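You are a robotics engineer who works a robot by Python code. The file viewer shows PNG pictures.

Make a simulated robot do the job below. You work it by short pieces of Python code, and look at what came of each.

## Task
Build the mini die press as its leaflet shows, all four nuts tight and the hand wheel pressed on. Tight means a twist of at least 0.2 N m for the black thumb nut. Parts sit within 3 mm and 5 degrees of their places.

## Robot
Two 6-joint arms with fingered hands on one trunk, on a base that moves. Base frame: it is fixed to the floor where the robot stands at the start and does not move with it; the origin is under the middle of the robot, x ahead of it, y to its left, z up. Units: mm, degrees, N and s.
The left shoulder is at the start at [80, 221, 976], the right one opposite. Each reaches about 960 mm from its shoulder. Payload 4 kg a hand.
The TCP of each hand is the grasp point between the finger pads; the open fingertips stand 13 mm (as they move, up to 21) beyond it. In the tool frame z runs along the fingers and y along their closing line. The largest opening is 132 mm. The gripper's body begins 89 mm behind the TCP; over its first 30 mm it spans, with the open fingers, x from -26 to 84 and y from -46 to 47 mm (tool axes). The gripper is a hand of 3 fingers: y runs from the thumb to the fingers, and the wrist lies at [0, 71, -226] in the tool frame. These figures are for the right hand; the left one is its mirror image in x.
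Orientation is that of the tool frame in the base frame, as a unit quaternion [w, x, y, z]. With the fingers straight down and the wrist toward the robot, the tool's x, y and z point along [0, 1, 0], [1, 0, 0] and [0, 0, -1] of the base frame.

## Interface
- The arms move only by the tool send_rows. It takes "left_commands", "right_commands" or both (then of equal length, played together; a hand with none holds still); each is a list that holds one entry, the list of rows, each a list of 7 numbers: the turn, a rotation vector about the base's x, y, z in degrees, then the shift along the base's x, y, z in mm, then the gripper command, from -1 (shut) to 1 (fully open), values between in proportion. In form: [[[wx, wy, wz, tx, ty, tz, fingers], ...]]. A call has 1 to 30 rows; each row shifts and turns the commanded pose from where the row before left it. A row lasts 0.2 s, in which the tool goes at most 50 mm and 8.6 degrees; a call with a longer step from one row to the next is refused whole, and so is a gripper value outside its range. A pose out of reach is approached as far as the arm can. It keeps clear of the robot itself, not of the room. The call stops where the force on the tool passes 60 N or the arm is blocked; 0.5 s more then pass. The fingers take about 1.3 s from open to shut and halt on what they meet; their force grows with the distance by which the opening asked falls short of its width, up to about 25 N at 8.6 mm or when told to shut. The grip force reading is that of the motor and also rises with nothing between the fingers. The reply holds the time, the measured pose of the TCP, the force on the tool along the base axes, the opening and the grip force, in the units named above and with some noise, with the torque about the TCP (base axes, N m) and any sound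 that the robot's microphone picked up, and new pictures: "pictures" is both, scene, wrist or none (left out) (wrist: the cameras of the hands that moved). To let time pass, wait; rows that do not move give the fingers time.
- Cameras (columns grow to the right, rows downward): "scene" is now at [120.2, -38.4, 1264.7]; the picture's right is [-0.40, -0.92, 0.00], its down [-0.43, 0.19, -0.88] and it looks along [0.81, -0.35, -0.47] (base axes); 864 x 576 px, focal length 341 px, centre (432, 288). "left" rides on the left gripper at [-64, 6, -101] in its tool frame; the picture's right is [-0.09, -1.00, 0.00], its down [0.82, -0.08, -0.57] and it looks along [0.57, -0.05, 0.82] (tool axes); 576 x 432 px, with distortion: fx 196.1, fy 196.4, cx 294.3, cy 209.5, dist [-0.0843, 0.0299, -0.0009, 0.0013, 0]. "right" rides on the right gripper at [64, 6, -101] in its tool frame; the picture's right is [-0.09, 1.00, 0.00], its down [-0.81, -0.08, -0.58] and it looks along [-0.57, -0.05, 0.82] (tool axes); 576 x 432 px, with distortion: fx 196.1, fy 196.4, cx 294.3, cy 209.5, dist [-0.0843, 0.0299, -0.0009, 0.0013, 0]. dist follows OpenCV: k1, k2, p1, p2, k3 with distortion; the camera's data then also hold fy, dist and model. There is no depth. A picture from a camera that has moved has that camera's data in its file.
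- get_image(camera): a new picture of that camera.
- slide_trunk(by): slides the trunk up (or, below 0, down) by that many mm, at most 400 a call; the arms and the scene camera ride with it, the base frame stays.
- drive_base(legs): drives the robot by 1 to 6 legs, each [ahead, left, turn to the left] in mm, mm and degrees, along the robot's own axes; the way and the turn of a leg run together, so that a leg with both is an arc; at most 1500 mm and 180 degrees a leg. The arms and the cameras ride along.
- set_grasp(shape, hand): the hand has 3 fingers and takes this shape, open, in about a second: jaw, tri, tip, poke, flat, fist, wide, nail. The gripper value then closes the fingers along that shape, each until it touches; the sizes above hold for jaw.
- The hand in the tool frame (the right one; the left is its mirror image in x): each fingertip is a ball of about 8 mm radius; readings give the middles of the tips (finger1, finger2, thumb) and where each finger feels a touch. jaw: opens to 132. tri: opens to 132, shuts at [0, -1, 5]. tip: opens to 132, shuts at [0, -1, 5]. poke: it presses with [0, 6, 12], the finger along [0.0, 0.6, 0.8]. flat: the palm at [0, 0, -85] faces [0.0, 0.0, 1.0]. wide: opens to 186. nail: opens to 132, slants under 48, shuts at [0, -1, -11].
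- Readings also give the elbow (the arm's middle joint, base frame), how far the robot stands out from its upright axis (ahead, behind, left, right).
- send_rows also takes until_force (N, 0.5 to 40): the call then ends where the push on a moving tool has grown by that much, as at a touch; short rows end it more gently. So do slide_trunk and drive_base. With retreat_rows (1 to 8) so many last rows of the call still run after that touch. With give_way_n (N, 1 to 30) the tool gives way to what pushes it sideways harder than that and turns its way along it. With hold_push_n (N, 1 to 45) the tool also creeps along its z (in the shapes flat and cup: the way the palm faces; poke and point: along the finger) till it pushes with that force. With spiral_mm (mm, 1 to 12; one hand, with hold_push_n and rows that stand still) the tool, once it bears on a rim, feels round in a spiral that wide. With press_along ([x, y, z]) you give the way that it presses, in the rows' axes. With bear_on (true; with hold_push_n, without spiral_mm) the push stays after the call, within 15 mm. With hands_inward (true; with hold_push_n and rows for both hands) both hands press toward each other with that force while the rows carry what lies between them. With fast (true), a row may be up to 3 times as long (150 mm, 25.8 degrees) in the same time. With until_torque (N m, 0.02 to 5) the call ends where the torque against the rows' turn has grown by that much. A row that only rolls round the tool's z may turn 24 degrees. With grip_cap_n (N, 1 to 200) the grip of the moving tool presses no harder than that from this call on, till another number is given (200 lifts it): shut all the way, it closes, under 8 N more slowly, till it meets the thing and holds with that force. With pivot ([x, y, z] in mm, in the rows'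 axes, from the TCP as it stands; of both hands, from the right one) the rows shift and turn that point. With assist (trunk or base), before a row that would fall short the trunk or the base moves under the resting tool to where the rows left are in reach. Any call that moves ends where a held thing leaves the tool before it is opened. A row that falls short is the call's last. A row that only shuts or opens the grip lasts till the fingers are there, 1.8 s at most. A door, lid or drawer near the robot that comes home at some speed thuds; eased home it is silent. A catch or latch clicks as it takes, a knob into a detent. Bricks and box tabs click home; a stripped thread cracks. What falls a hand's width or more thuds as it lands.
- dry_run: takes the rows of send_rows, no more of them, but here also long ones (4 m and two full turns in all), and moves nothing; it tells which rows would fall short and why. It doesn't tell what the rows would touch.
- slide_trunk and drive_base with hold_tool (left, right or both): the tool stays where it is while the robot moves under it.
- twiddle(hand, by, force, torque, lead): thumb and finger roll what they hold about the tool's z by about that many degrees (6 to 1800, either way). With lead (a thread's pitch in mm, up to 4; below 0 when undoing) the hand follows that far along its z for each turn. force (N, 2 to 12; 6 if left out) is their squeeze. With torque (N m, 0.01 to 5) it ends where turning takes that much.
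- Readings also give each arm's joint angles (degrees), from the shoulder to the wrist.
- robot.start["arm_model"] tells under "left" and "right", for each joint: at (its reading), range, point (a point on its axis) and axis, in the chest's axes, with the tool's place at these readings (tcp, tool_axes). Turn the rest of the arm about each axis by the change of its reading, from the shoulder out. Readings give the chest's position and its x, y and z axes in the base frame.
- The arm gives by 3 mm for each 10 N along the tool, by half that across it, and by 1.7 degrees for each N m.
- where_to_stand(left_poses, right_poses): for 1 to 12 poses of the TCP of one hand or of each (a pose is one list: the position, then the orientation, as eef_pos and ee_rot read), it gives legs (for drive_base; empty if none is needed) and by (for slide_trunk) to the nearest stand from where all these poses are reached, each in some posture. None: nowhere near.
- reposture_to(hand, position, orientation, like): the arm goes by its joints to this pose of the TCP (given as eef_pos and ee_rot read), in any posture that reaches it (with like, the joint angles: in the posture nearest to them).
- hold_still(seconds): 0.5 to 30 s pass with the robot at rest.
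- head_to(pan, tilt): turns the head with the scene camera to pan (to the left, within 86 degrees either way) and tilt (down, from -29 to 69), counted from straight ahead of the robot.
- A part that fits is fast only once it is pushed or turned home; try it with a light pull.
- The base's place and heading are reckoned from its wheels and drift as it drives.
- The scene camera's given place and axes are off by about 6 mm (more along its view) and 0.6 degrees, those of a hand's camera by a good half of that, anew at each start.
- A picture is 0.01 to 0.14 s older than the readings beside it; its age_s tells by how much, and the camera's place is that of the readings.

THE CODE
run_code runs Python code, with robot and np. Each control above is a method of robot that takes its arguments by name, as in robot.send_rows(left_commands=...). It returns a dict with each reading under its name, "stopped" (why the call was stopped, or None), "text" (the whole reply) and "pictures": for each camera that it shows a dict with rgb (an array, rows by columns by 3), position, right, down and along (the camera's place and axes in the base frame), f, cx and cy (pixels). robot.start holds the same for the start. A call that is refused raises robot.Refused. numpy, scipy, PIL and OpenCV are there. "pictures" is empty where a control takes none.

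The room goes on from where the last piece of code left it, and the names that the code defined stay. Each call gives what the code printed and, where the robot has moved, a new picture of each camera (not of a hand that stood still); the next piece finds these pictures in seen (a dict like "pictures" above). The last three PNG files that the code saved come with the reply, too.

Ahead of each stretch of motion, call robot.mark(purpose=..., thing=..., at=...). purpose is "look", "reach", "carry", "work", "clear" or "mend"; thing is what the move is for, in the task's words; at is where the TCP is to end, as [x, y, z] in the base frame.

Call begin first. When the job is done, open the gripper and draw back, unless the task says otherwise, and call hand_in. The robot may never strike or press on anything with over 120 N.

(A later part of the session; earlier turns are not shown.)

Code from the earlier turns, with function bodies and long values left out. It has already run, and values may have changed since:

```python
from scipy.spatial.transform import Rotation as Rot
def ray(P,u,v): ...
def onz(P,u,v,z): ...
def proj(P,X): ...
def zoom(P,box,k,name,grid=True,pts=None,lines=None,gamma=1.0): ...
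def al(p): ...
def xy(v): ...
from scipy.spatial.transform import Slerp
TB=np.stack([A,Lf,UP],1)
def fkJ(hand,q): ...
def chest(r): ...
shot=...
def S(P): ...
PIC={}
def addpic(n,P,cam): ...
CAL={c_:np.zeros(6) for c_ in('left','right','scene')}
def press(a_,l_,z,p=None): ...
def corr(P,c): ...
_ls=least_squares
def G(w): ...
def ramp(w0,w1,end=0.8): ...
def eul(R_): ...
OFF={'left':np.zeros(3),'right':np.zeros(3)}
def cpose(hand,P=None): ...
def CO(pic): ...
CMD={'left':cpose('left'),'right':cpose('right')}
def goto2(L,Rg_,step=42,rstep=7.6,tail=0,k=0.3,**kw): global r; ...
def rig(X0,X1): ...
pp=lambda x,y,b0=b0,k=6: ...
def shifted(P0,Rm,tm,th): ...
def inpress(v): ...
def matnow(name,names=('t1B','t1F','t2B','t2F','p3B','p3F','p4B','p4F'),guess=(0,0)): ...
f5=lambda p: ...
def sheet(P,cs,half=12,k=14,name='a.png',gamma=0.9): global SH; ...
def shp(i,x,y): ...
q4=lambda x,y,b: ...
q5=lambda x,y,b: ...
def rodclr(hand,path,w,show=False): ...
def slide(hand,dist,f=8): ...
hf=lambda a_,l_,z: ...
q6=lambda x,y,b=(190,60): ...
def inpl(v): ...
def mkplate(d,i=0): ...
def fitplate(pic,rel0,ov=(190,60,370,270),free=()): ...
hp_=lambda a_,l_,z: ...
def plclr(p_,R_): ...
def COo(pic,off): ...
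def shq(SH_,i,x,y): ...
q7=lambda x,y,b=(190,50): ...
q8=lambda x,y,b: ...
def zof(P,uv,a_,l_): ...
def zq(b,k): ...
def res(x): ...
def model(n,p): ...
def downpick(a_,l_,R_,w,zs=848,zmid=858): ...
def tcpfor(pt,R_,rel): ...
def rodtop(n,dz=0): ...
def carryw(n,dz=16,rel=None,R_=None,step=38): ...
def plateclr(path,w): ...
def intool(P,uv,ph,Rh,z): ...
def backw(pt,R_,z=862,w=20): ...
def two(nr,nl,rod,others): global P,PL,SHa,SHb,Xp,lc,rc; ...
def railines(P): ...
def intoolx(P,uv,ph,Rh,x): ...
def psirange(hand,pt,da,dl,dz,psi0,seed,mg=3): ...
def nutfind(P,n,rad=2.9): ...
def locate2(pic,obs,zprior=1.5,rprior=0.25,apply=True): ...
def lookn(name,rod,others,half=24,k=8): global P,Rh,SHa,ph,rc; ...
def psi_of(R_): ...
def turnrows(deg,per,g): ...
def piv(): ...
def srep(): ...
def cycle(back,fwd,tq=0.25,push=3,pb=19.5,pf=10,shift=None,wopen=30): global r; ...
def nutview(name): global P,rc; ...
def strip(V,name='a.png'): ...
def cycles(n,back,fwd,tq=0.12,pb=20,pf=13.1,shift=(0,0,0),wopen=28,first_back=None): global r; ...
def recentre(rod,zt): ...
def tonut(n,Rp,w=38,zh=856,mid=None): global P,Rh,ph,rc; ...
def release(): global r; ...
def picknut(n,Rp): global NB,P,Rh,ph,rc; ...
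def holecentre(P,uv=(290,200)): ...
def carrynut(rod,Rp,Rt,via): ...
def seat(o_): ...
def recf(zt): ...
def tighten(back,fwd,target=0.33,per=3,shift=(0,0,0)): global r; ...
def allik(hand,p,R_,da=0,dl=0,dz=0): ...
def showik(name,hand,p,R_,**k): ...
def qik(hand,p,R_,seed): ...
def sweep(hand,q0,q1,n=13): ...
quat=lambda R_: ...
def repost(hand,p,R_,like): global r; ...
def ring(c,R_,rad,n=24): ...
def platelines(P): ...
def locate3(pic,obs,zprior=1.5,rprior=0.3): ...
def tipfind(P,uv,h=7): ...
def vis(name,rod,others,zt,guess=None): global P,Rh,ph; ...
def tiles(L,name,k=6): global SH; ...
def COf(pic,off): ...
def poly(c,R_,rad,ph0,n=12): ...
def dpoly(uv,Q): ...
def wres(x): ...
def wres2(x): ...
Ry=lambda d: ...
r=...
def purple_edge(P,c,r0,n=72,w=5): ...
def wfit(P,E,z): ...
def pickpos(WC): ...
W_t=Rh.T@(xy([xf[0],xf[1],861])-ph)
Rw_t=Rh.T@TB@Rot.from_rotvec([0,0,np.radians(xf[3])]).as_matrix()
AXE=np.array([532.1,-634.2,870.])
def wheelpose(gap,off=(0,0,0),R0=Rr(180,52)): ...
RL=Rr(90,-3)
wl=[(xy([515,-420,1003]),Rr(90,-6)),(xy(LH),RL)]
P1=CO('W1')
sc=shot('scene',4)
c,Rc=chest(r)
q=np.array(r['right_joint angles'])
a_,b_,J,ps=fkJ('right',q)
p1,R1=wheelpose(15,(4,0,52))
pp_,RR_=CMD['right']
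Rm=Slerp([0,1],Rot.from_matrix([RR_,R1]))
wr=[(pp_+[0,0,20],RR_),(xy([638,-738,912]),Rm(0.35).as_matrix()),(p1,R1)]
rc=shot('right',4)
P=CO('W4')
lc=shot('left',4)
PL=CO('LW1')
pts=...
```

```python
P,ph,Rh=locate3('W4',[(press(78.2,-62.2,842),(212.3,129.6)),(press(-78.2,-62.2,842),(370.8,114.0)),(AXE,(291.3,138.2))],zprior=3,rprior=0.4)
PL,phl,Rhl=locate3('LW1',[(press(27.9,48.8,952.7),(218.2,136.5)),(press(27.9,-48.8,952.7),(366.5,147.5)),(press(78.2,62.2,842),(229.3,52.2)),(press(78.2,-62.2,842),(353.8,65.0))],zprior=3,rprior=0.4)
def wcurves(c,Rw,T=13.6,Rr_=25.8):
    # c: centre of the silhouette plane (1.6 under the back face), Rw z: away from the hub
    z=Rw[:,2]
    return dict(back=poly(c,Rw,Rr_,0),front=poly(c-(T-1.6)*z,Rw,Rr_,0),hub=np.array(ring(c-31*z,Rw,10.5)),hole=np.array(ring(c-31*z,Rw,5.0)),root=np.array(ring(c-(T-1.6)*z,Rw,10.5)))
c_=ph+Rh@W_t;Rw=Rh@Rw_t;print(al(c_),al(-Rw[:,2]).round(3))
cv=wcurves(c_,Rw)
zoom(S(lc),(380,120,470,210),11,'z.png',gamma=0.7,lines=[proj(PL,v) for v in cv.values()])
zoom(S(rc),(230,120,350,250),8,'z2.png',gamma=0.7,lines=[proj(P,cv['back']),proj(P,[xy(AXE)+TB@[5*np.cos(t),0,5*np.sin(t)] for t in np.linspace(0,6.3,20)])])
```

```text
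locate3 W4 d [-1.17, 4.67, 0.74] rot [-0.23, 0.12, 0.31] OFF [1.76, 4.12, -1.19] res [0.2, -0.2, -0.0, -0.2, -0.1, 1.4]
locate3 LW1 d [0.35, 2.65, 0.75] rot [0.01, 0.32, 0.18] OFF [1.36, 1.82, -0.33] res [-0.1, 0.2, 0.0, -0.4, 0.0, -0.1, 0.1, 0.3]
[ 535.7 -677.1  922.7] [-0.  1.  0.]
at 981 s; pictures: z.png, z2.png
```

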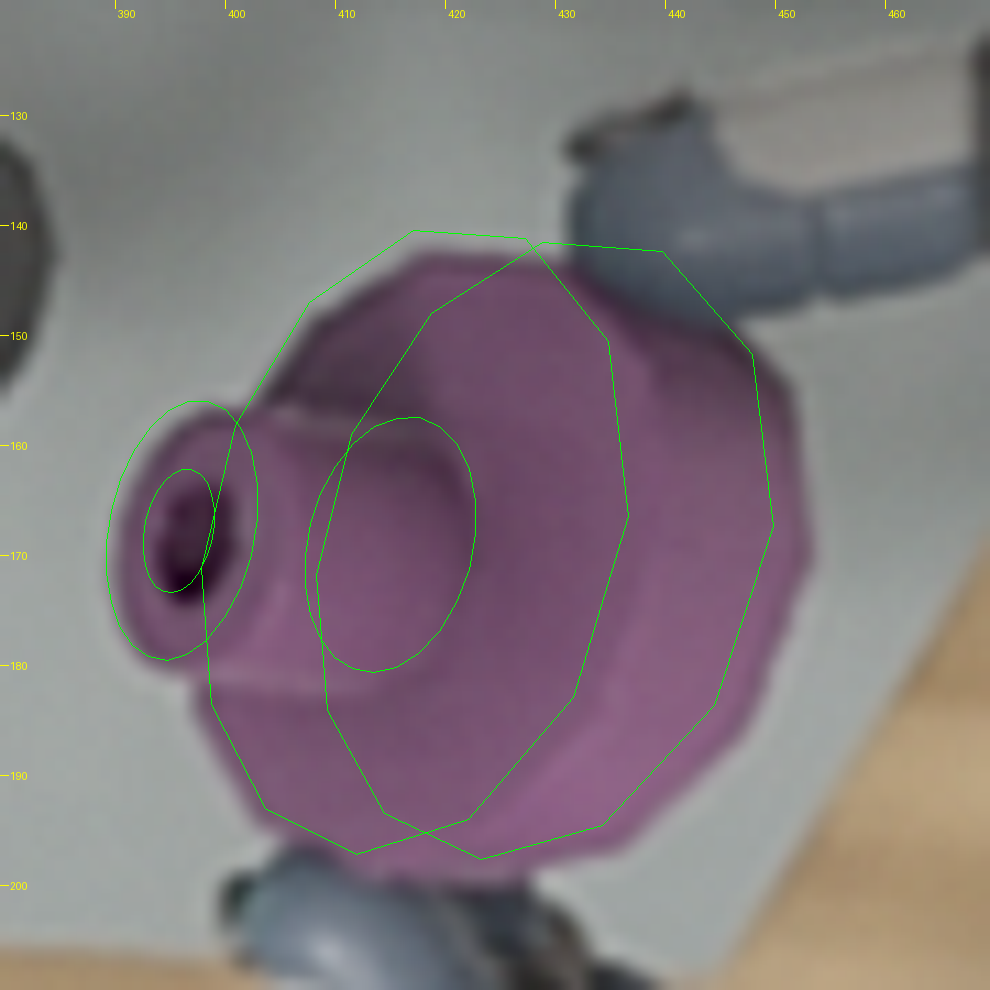

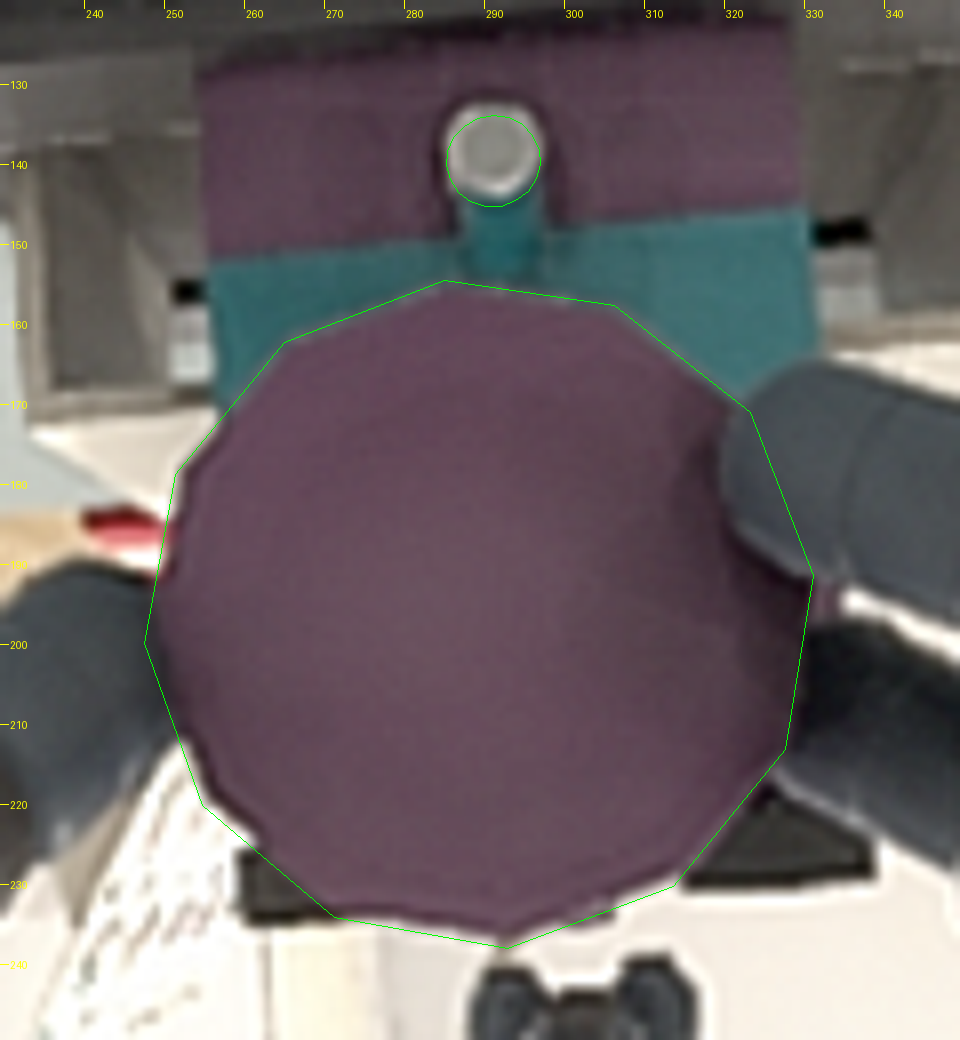

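```python
zq_=lambda x,y:(380+x/11-0.5,120+y/11-0.5)
VF=[zq_(420,252),zq_(315,320),zq_(194,703),zq_(257,826)]
VBk=[zq_(792,392),zq_(813,556),zq_(742,737),zq_(622,852)]
EF=[zq_(500,254),zq_(365,285),zq_(285,368),zq_(225,765),zq_(655,400),zq_(655,540),zq_(612,700),zq_(530,795)]
HUB=[zq_(215,409),zq_(165,432),zq_(130,485),zq_(113,565),zq_(120,625),zq_(150,663)]
SIDE=[zq_(330,418),zq_(400,424),zq_(230,682),zq_(330,692)]
HOLE=zq_(197,542)
# right picture outline, by colour
Er=[(230+x/8-0.5,120+y/8-0.5) for x,y in[(445,283),(530,294),(612,309),(680,365),(365,313),(288,346),(235,408),(184,476),(173,540),(190,748),(212,800),(250,845),(340,913),(420,926),(503,939),(590,912),(670,881),(730,812)]]
from scipy.spatial import ConvexHull
def wm(x):
    Rw_=Rot.from_rotvec(np.radians(x[3:6])).as_matrix()@Rw;c=c_+xy(x[:3]);z=Rw_[:,2]
    back=poly(c+x[6]*z,Rw_,x[9],0);front=poly(c-x[7]*z,Rw_,x[9],0);hubc=c-x[8]*z
    return c,Rw_,back,front,hubc,np.array(ring(hubc,Rw_,x[10],36)),np.array(ring(c-x[7]*z,Rw_,x[10],36))
def wr_(x):
    c,Rw_,back,front,hubc,hub,root=wm(x);o=[]
    Qf=proj(PL,front);Qb=proj(PL,back);Qh=proj(PL,hub);H=np.r_[Qh,proj(PL,root)];H=H[np.r_[ConvexHull(H).vertices,ConvexHull(H).vertices[0]]]
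    for v in VF: o+=list((Qf[np.linalg.norm(Qf-v,axis=1).argmin()]-v)/0.6)
    for v in VBk: o+=list((Qb[np.linalg.norm(Qb-v,axis=1).argmin()]-v)/0.6)
    o+=[dpoly(np.array(v),Qf)/0.6 for v in EF]+[dpoly(np.array(v),Qh)/0.4 for v in HUB]+[dpoly(np.array(v),H)/0.6 for v in SIDE]
    o+=list((proj(PL,hubc)[0]-HOLE)/0.3)
    Pr=dict(P);Pr['position']=P['position']+xy(x[11:14]);Q=proj(Pr,poly(c,Rw_,x[9],0))
    o+=[dpoly(np.array(v),Q)/0.5 for v in Er]
    for X,uv in[(press(78.2,-62.2,842),(212.3,129.6)),(press(-78.2,-62.2,842),(370.8,114.0))]: o+=list((proj(Pr,xy(X))[0]-uv)/0.8)
    o+=[(x[6]-1)/0.7,(x[7]-11.5)/1,(x[8]-31)/1,(x[9]-25.8)/0.3,(x[10]-10.5)/0.5]+list(x[11:14]/3)
    return np.array(o)
so=_ls(wr_,[0,0,0,0,0,0,1,11.5,31,25.8,10.5,0,0,0],loss='soft_l1');x=so.x;print(x.round(2),np.sqrt(np.mean(so.fun**2)))
c,Rw2,back,front,hubc,hub,root=wm(x);print('centre',al(c).round(2),'hub',al(hubc).round(2),'axis',np.round(al(-Rw2[:,2]),3).tolist())
J=so.jac;sd=np.sqrt(np.diag(np.linalg.inv(J.T@J)));print(sd.round(2).tolist())
zoom(S(lc),(380,120,470,210),11,'z.png',gamma=0.7,lines=[proj(PL,v) for v in(back,front,hub,root)],pts=proj(PL,hubc))
Pr=dict(P);Pr['position']=P['position']+xy(x[11:14]);o,d=ray(Pr,291.3,138.2);o=al(o);d=al(d);print('axle',o+d*(-634.2-o[1])/d[1])
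```

```text
[-1.8 -0.7  0.3  3.6  0.9 -3.5  1.4 12.  31.3 25.8 10.8 -1.2 -1.4  0.8] 0.6970444598118744
centre [ 533.9 -677.8  923. ] hub [ 535.2 -646.6  925.1] axis [0.041, 0.997, 0.066]
[0.28, 0.58, 0.55, 0.91, 0.62, 0.57, 0.63, 0.63, 0.61, 0.16, 0.2, 0.29, 0.93, 0.56]
axle [ 530.7 -634.2  869. ]
at 981 s; pictures: z.png
```

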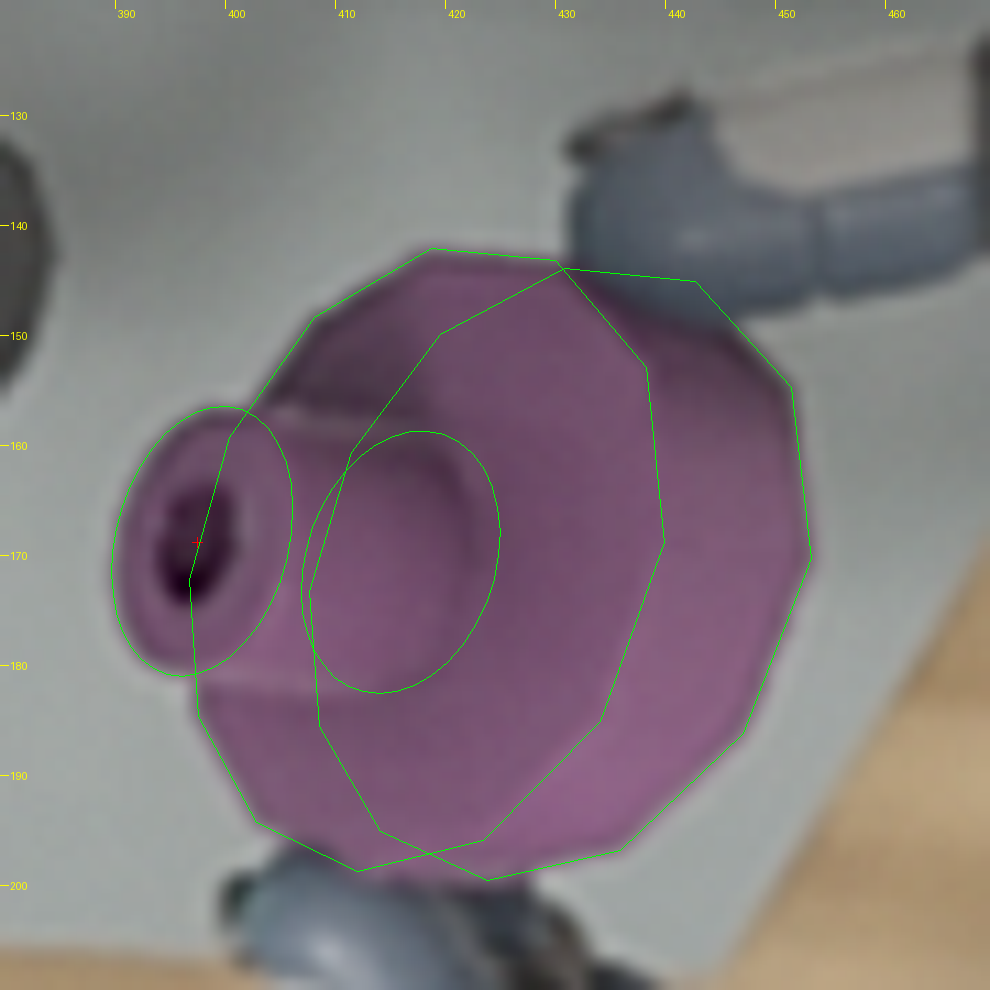

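```python
sh=xy(x[11:14]);OFF['right']=OFF['right']+sh;CMD['right']=(CMD['right'][0]+sh,CMD['right'][1]);ph2=ph+sh
# in-hand pose, in the frame of the readings' own orientation
_,Rh0=cpose('right',rc)
W_t=Rh0.T@(c-ph2);ax_t=Rh0.T@(-Rw2[:,2]);Rw_t=Rh0.T@Rw2;print(W_t.round(2),np.round(ax_t,3).tolist())
def onl(Pc,uv,l_):
    o,d=ray(Pc,*uv);o=al(o);d=al(d);return o+d*(l_-o[1])/d[1]
AXE=onl(Pr,(291.3,138.2),-634.2)
LM={'bf':onl(Pr,(212.3,129.6),-612.0),'bn':onl(Pr,(370.8,114.0),-613.6),'nf':onl(Pr,(259.6,234.6),-599.1),'nn':onl(Pr,(338.6,229.6),-599.7),'cf':onl(Pr,(207.8,112.3),-620.5),'cn':onl(Pr,(372.2,95.8),-622.0)}
print({k:v.round(1).tolist() for k,v in LM.items()},AXE)
p2,R2=wheelpose(5,R0=CMD['right'][1]);print(al(p2),eul(R2) if 0 else '', al(p2+R2@[64,6,-101]))
pc=CMD['right'][0]
wr=[(p2+xy([0,-3,14]),R2),(p2,R2)]
robot.mark(purpose='carry',thing='hand wheel',at=wheelpose(0)[0].tolist())
goto2(([(xy(press(0,-4,971.5)),RL)],G(10),0,4),(wr,-1,0,14),tail=1,k=1)
print(r['right_fingertips'],r.get('right_touch'),r['left_fingertips'])
rc=shot('right',4);addpic('W5',rc,'right');P=CO('W5');lc=shot('left',4);addpic('LW2',lc,'left');PL=CO('LW2')
ph,Rh=cpose('right',rc);cv=wcurves(ph+Rh@W_t,Rh@Rw_t)
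zoom(S(rc),(184,110,404,310),5,'z.png',gamma=0.6,pts=proj(P,[xy(v) for v in LM.values()]),lines=[proj(P,cv['back'])])
zoom(S(lc),(340,90,460,210),8,'z2.png',gamma=0.7,lines=[proj(PL,v) for v in cv.values()])
```

```text
[3.8 2.1 2.2] [-0.663, -0.058, 0.746]
{'bf': [609.5, -612.0, 842.3], 'bn': [451.7, -613.6, 842.3], 'nf': [571.2, -599.1, 951.0], 'nn': [491.2, -599.7, 952.2], 'cf': [609.7, -620.5, 828.6], 'cn': [451.7, -622.0, 828.8]} [ 530.7 -634.2  869. ]
[ 533.1 -669.2  873.3]  [ 535.3 -787.3  892.5]
rows 5 min margin 21 max joint step 3
t 982.9 left stopped:stopped in row 6 (right hand): the held thing left the tool; the commanded pose is now the measured one F [-0.3 -1.1  1.2] T [0.02, 0.0, 0.0] w 10.8 g 0.0 at [530.16, -556.36, 972.16] err [-0.91, -1.75, 0.66] rot [-0.01, 0.02, -0.12]
  > stopped in row 6 (right hand): the held thing left the tool; the commanded pose is now the measured one
t 982.9 right stopped:stopped in row 6 (right hand): the held thing left the tool; the commanded pose is now the measured one F [-0.4 -0.7  0. ] T [0.02, -0.04, 0.0] w 3.7 g 24.5 at [535.49, -673.48, 874.94] err [2.36, -4.29, 1.69] rot [-0.14, -0.03, -0.34]
  > stopped in row 6 (right hand): the held thing left the tool; the commanded pose is now the measured one
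[[11.8, -2.6, -1.7], [-12.1, -3.9, -1.7], [-0.3, 6.6, -6.1]] None [[-11.3, 12.7, 5.1], [11.6, 13.5, 4.5], [0.0, -13.7, 3.8]]
at 986 s; pictures: scene, right, left, z.png, z2.png
```

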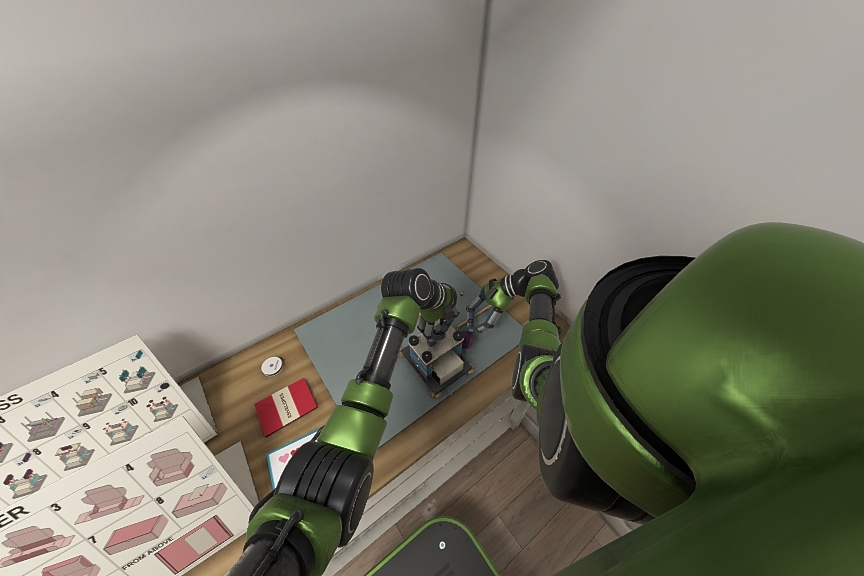

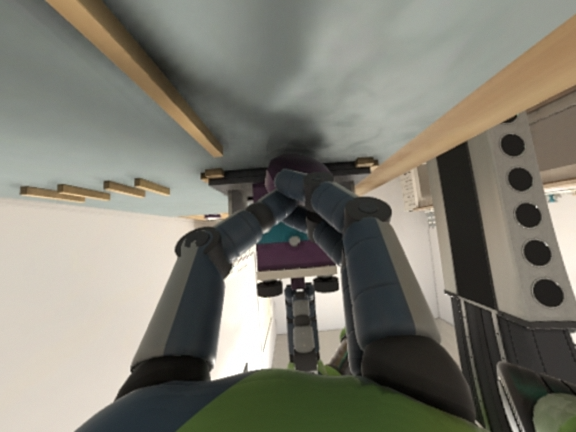

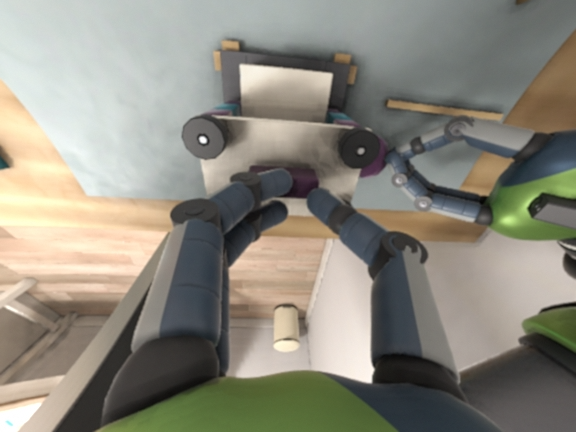

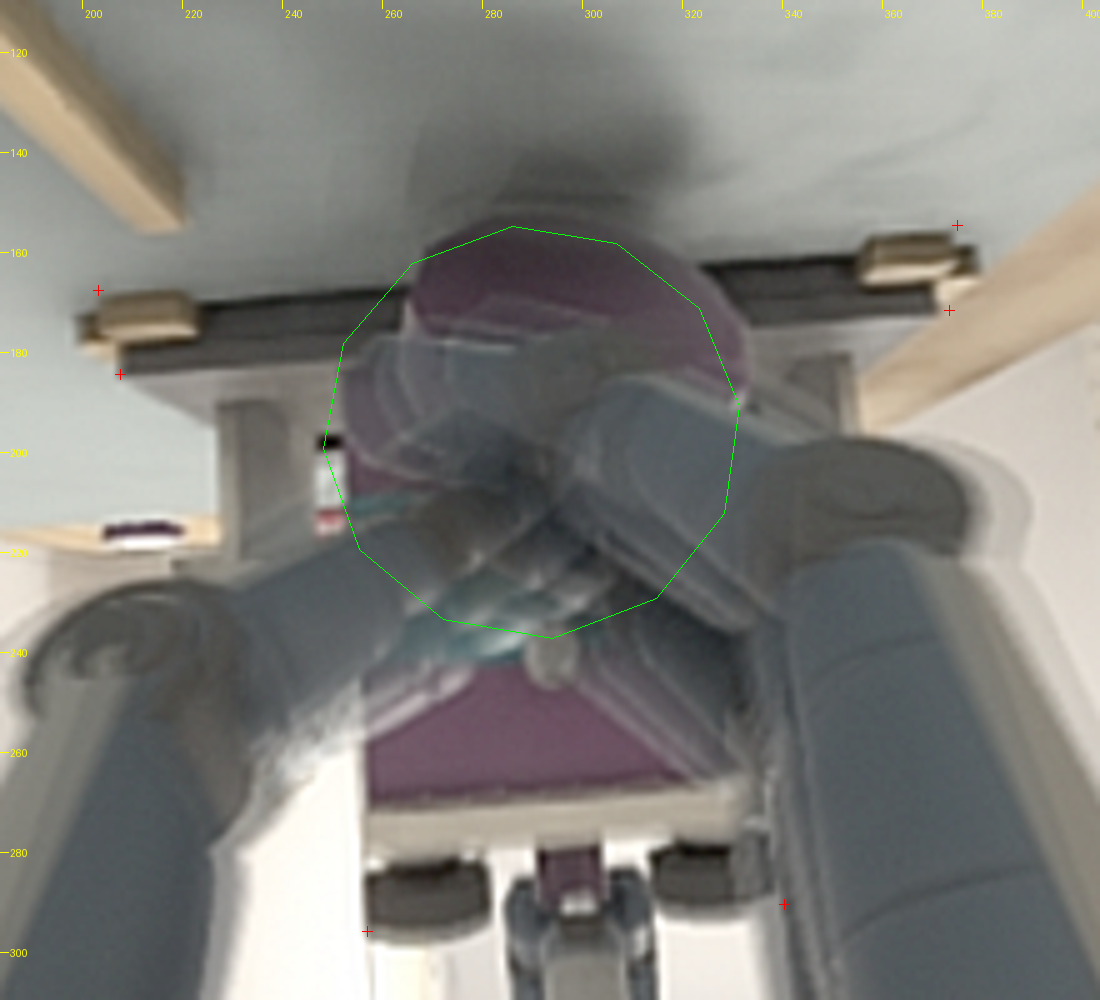

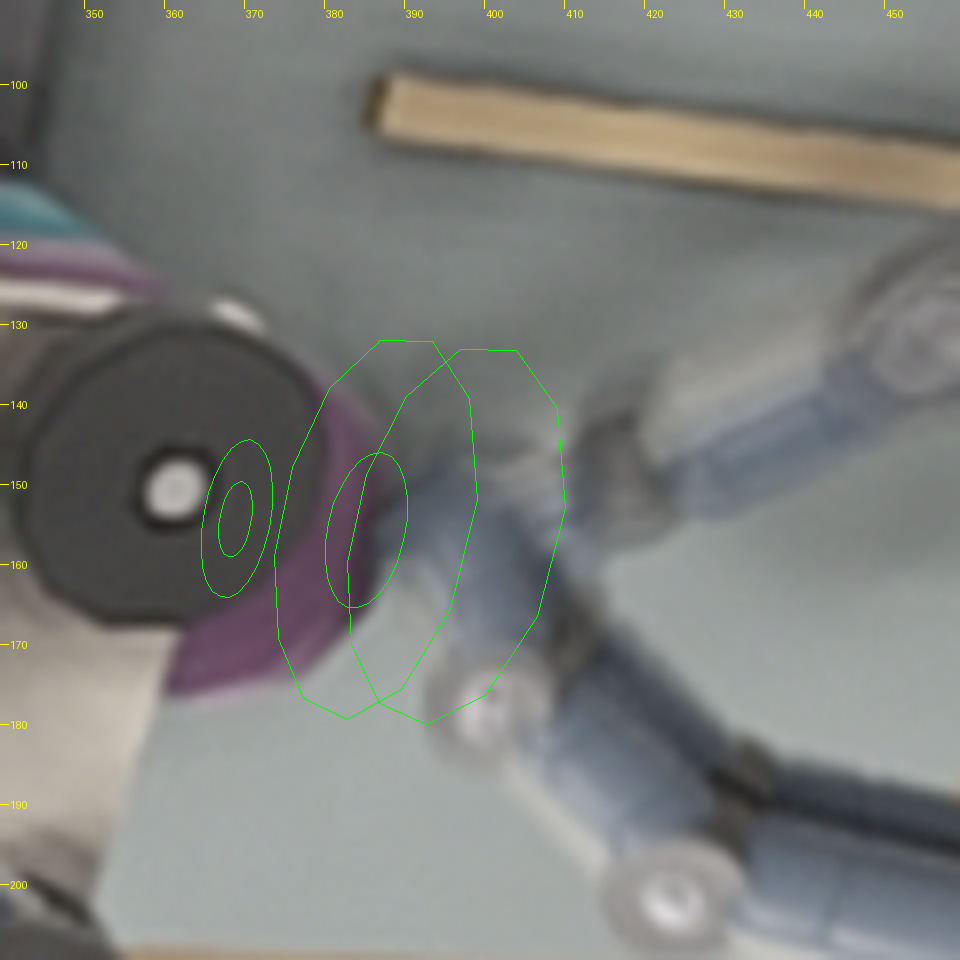

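```python
print(r['text'][-400:])
rc=shot('right',4);addpic('W6',rc,'right');P=CO('W6');lc=shot('left',4);addpic('LW3',lc,'left');PL=CO('LW3');sc=shot('scene',6)
zoom(S(rc),(184,110,404,310),5,'z.png',gamma=0.55)
zoom(S(lc),(320,90,460,220),7,'z2.png',gamma=0.7)
zoom(S(sc),(420,295,520,385),10,'z3.png',gamma=0.7)
```

```text
-30.0]
trunk travel left (down, up): [-690.0, 150.0]
robot x, y, heading: [131.4, -174.4, 20.1]
stands out: [559.0, 290.0, 319.0, 700.0]
chest position: [131.6, -174.7, 1438.0]
chest axes: [[0.9399, 0.3415, -0.0024], [-0.3414, 0.9399, 0.0023], [0.003, -0.0013, 1.0]]
head pan, tilt: [-36.1, 49.9]
stopped in row 6 (right hand): the held thing left the tool; the commanded pose is now the measured one
at 992 s; pictures: z.png, z2.png, z3.png
```

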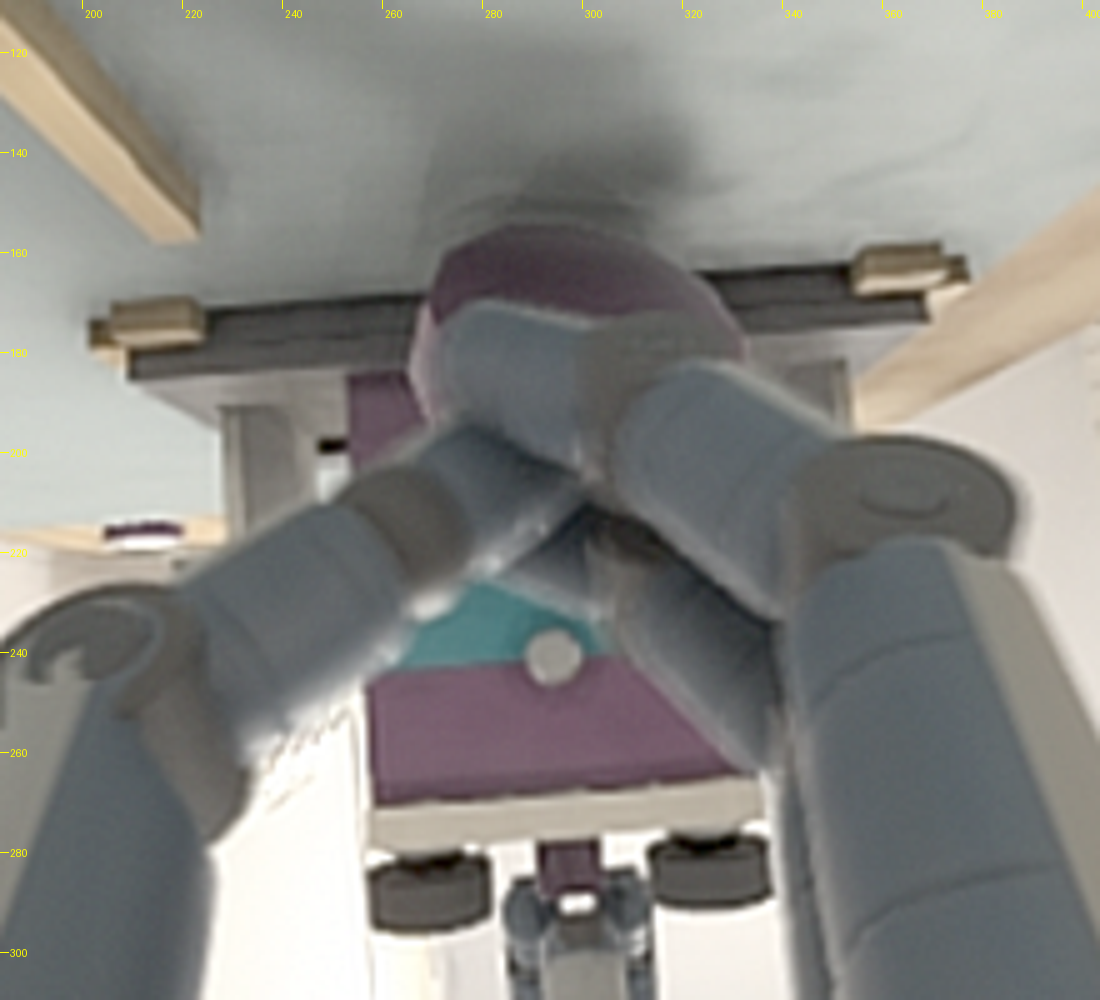

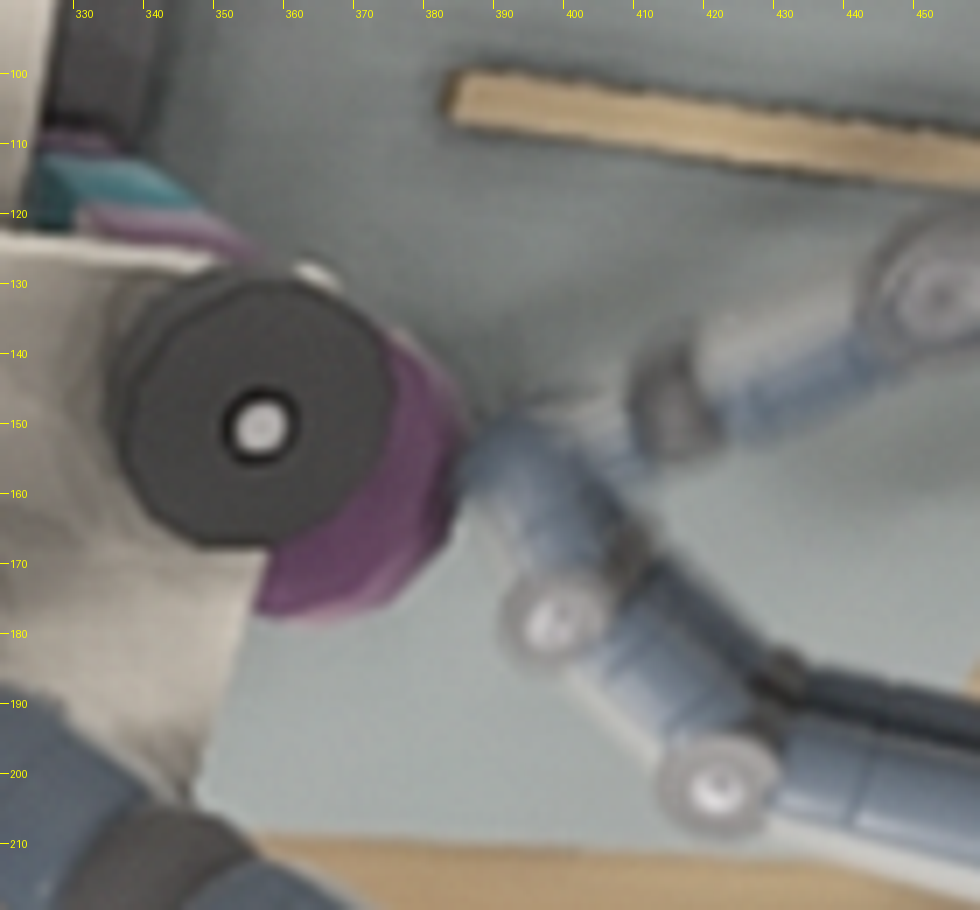

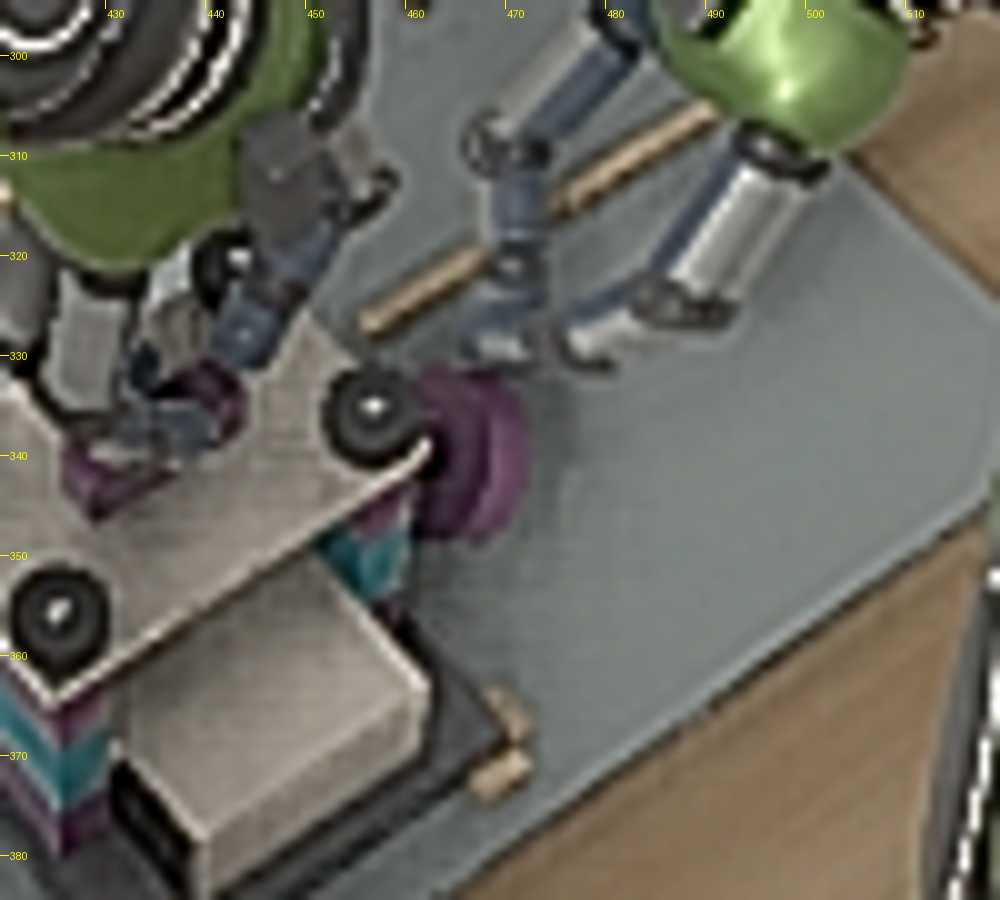

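```python
g_=robot.get_image(camera='right');print(g_['text']);
zoom(S(rc),(250,135,350,215),11,'z.png',gamma=0.5)
zoom(S(lc),(345,120,405,185),15,'z2.png',gamma=0.7)
zoom(S(sc),(448,320,488,360),24,'z3.png',gamma=0.7)
```

```text
taken
at 996 s; pictures: z.png, z2.png, z3.png
```

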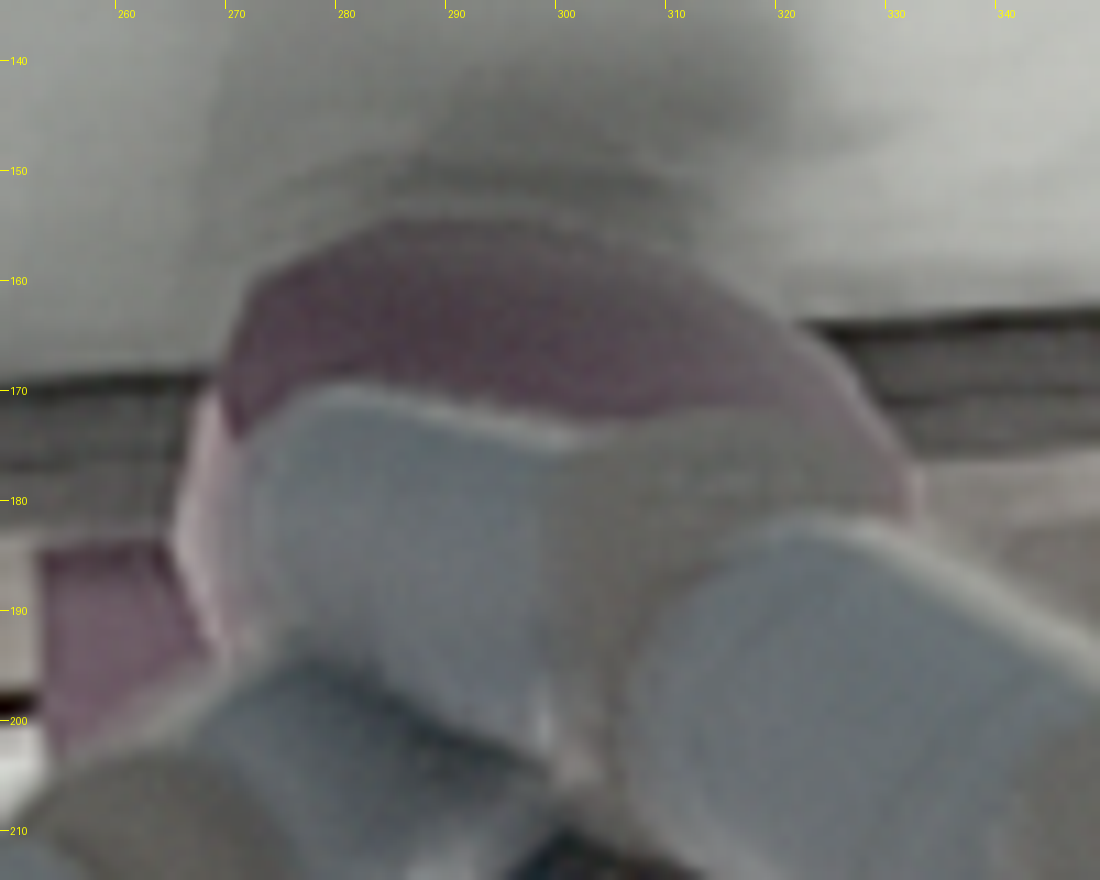

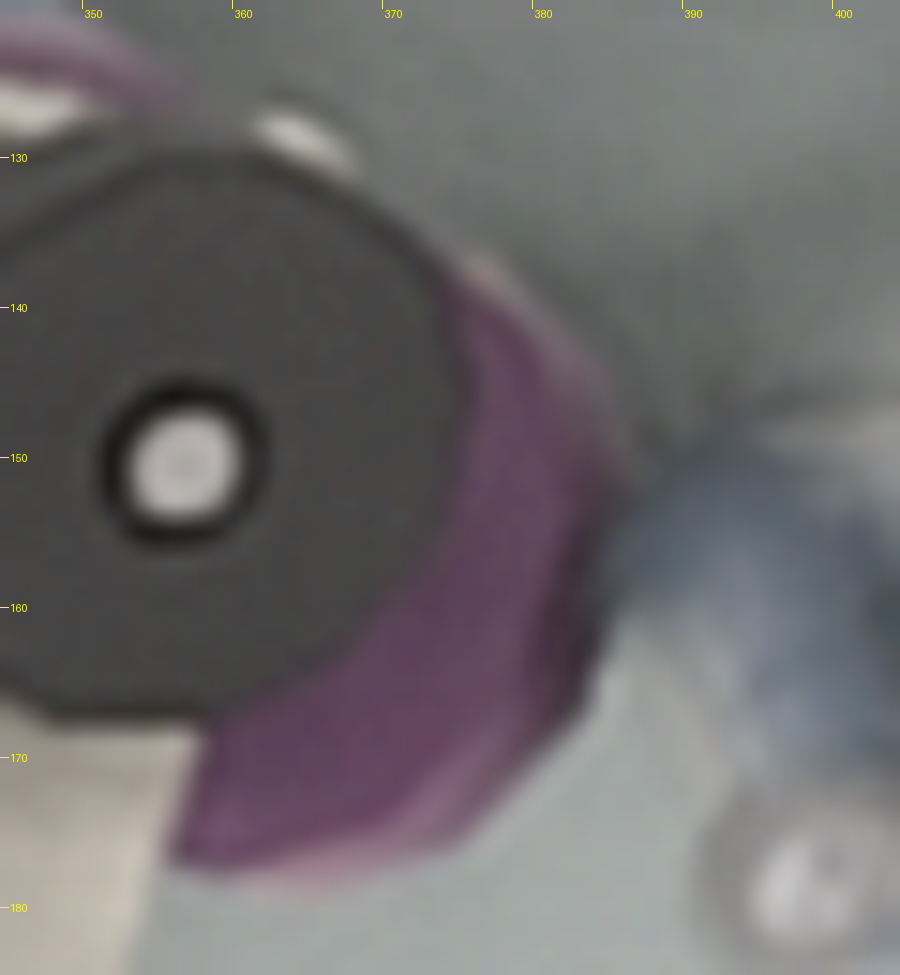

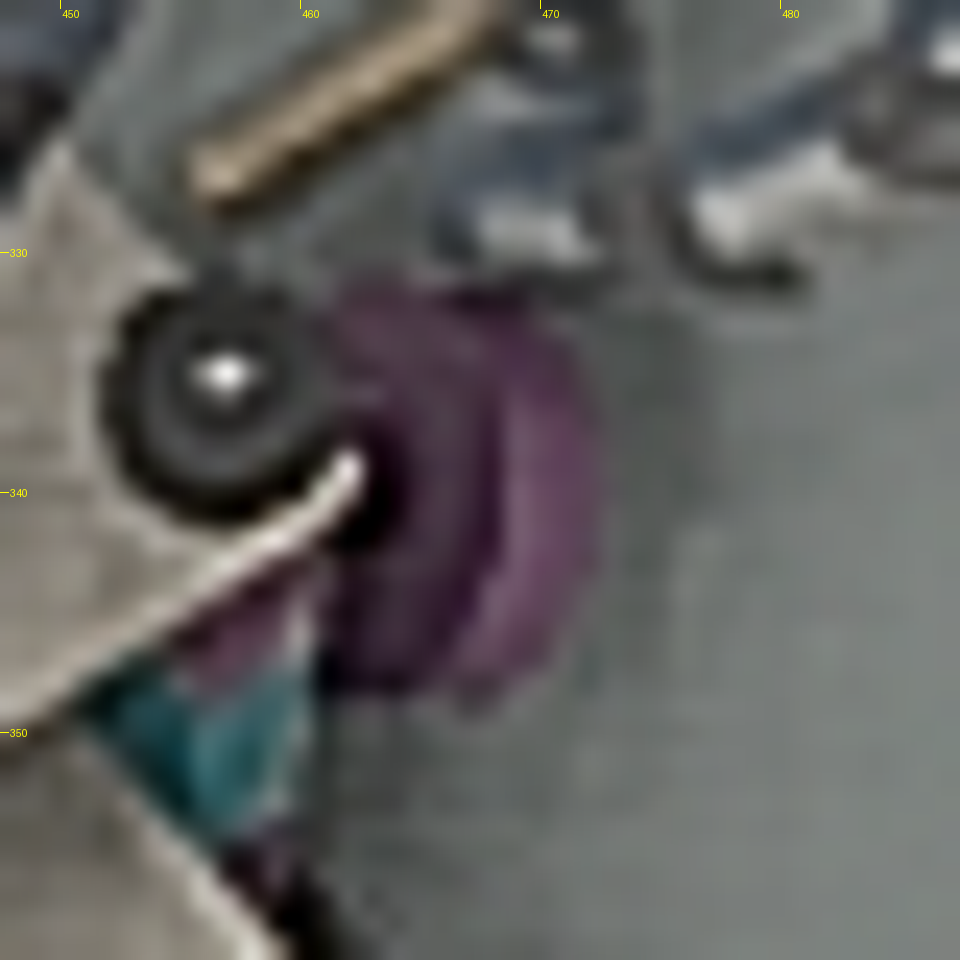

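```python
P,ph,Rh=locate3('W6',[(LM['bf'],(209.5,185.7)),(LM['bn'],(369.5,173.5)),(LM['cf'],(205.8,170.0)),(LM['cn'],(371.6,157.6))],zprior=3,rprior=0.4)
uvBL=tipfind(lc,proj(PL,xy(press(27.9,48.8,952.7)))[0]);uvBR=tipfind(lc,(356.7,150.4));print(uvBL,uvBR)
PL,phl,Rhl=locate3('LW3',[(press(27.9,48.8,952.7),uvBL),(press(27.9,-48.8,952.7),uvBR)],zprior=3,rprior=0.3)
print(al(ph),al(phl))
def wpts(cm,ax,phase):
    # cm: centre of the disc's mid plane, ax: toward the hub
    e1=np.cross(ax,[1,0,0]);e1/=np.linalg.norm(e1);e2=np.cross(ax,e1);Rw_=np.c_[e1,e2,ax]
    return dict(back=poly(cm-6.7*ax,Rw_,25.3,phase),front=poly(cm+6.7*ax,Rw_,25.8,phase),hub=np.array(ring(cm+26*ax,Rw_,10.7)),root=np.array(ring(cm+6.7*ax,Rw_,10.7)))
def axof(el,az): return np.array([np.cos(np.radians(el))*np.sin(np.radians(az)),np.cos(np.radians(el))*np.cos(np.radians(az)),np.sin(np.radians(el))])
def hull(Q): h=ConvexHull(Q).vertices;return Q[np.r_[h,h[0]]]
ER=[(250+x/11-.5,135+y/11-.5) for x,y in[(175,530),(200,405),(222,378),(252,290),(320,250),(390,217),(460,215),(530,220),(620,242),(705,272),(790,322),(845,358),(885,420),(920,470),(215,650)]]
EL=[(345+x/15-.5,120+y/15-.5) for x,y in[(480,255),(540,310),(605,375),(625,450),(605,650),(585,715),(520,785),(460,848),(380,878),(310,888),(190,872)]]
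ELf=[(345+x/15-.5,120+y/15-.5) for x,y in[(500,300),(560,380),(560,520),(520,690),(400,810),(290,850),(180,866)]]
PS=corr(sc,CAL['scene']) if 'scene' in CAL else sc
d_s=np.array([456.9,334.9])-proj(PS,xy(press(-27.9,-48.8,952.7)))[0];print(d_s)
ES=[np.array((448+x/24-.5,320+y/24-.5))-d_s for x,y in[(350,285),(430,280),(520,295),(575,380),(598,480),(590,580),(545,665),(480,705),(400,695),(320,690)]]
def fr(x):
    d=wpts(x[:3],axof(x[3],x[4]),x[5]);D=np.array([xy(v) for v in np.r_[d['back'],d['front']]])
    Hr=hull(proj(P,D));Hl=hull(proj(PL,D));Hs=hull(proj(PS,D));Qf=proj(PL,D[13:])
    return np.array([dpoly(np.array(v),Hr)/0.6 for v in ER]+[dpoly(np.array(v),Hl)/0.6 for v in EL]+[dpoly(np.array(v),Qf)/1.2 for v in ELf]+[dpoly(np.array(v),Hs)/0.7 for v in ES])
best=sorted([_ls(fr,[527,-645,855,el,az,pz],loss='soft_l1') for el in(20,45) for az in(-20,20) for pz in(0,15)],key=lambda s:s.cost)
for s_ in best[:4]: print(s_.x.round(1),round(s_.cost,1))
x=best[0].x;d=wpts(x[:3],axof(x[3],x[4]),x[5]);print('lowest',min(v[2] for k in d for v in d[k]),'hub face',x[:3]+26*axof(x[3],x[4]))
L_=[np.array([xy(v) for v in d[k]]) for k in d]
zoom(S(rc),(250,135,350,235),9,'z.png',gamma=0.5,lines=[proj(P,v) for v in L_])
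zoom(S(lc),(335,120,405,185),13,'z2.png',gamma=0.7,lines=[proj(PL,v) for v in L_])
zoom(S(sc),(448,320,488,360),20,'z3.png',gamma=0.7,lines=[proj(PS,v)+d_s for v in L_])
```

```text
locate3 W6 d [-0.95, -6.37, -0.4] rot [-0.0, -0.08, 0.05] OFF [-0.38, -3.67, -0.74] res [0.2, 0.2, 0.3, 0.2, -0.2, -0.2, -0.3, -0.2]
[199.  138.8] [356.9 150.6]
locate3 LW3 d [-1.21, -6.1, 0.8] rot [0.07, -0.0, 0.61] OFF [0.14, -4.28, 0.47] res [-0.0, 0.1, 0.0, -0.2]
[ 533.4 -678.6  874.4] [ 529.4 -562.7  972.8]
[-2.3  1.4]
[ 523.2 -650.8  854.1   32.1   17.2   -5. ] 6.7
[ 523.2 -650.8  854.1   32.1   17.2   25. ] 6.7
[ 523.2 -650.8  854.1   32.1   17.2   25. ] 6.7
[ 523.1 -650.8  854.2   31.9   17.1   -4. ] 6.7
lowest 829.196899187896 hub face [ 529.7 -629.8  867.9]
at 996 s; pictures: z.png, z2.png, z3.png
```

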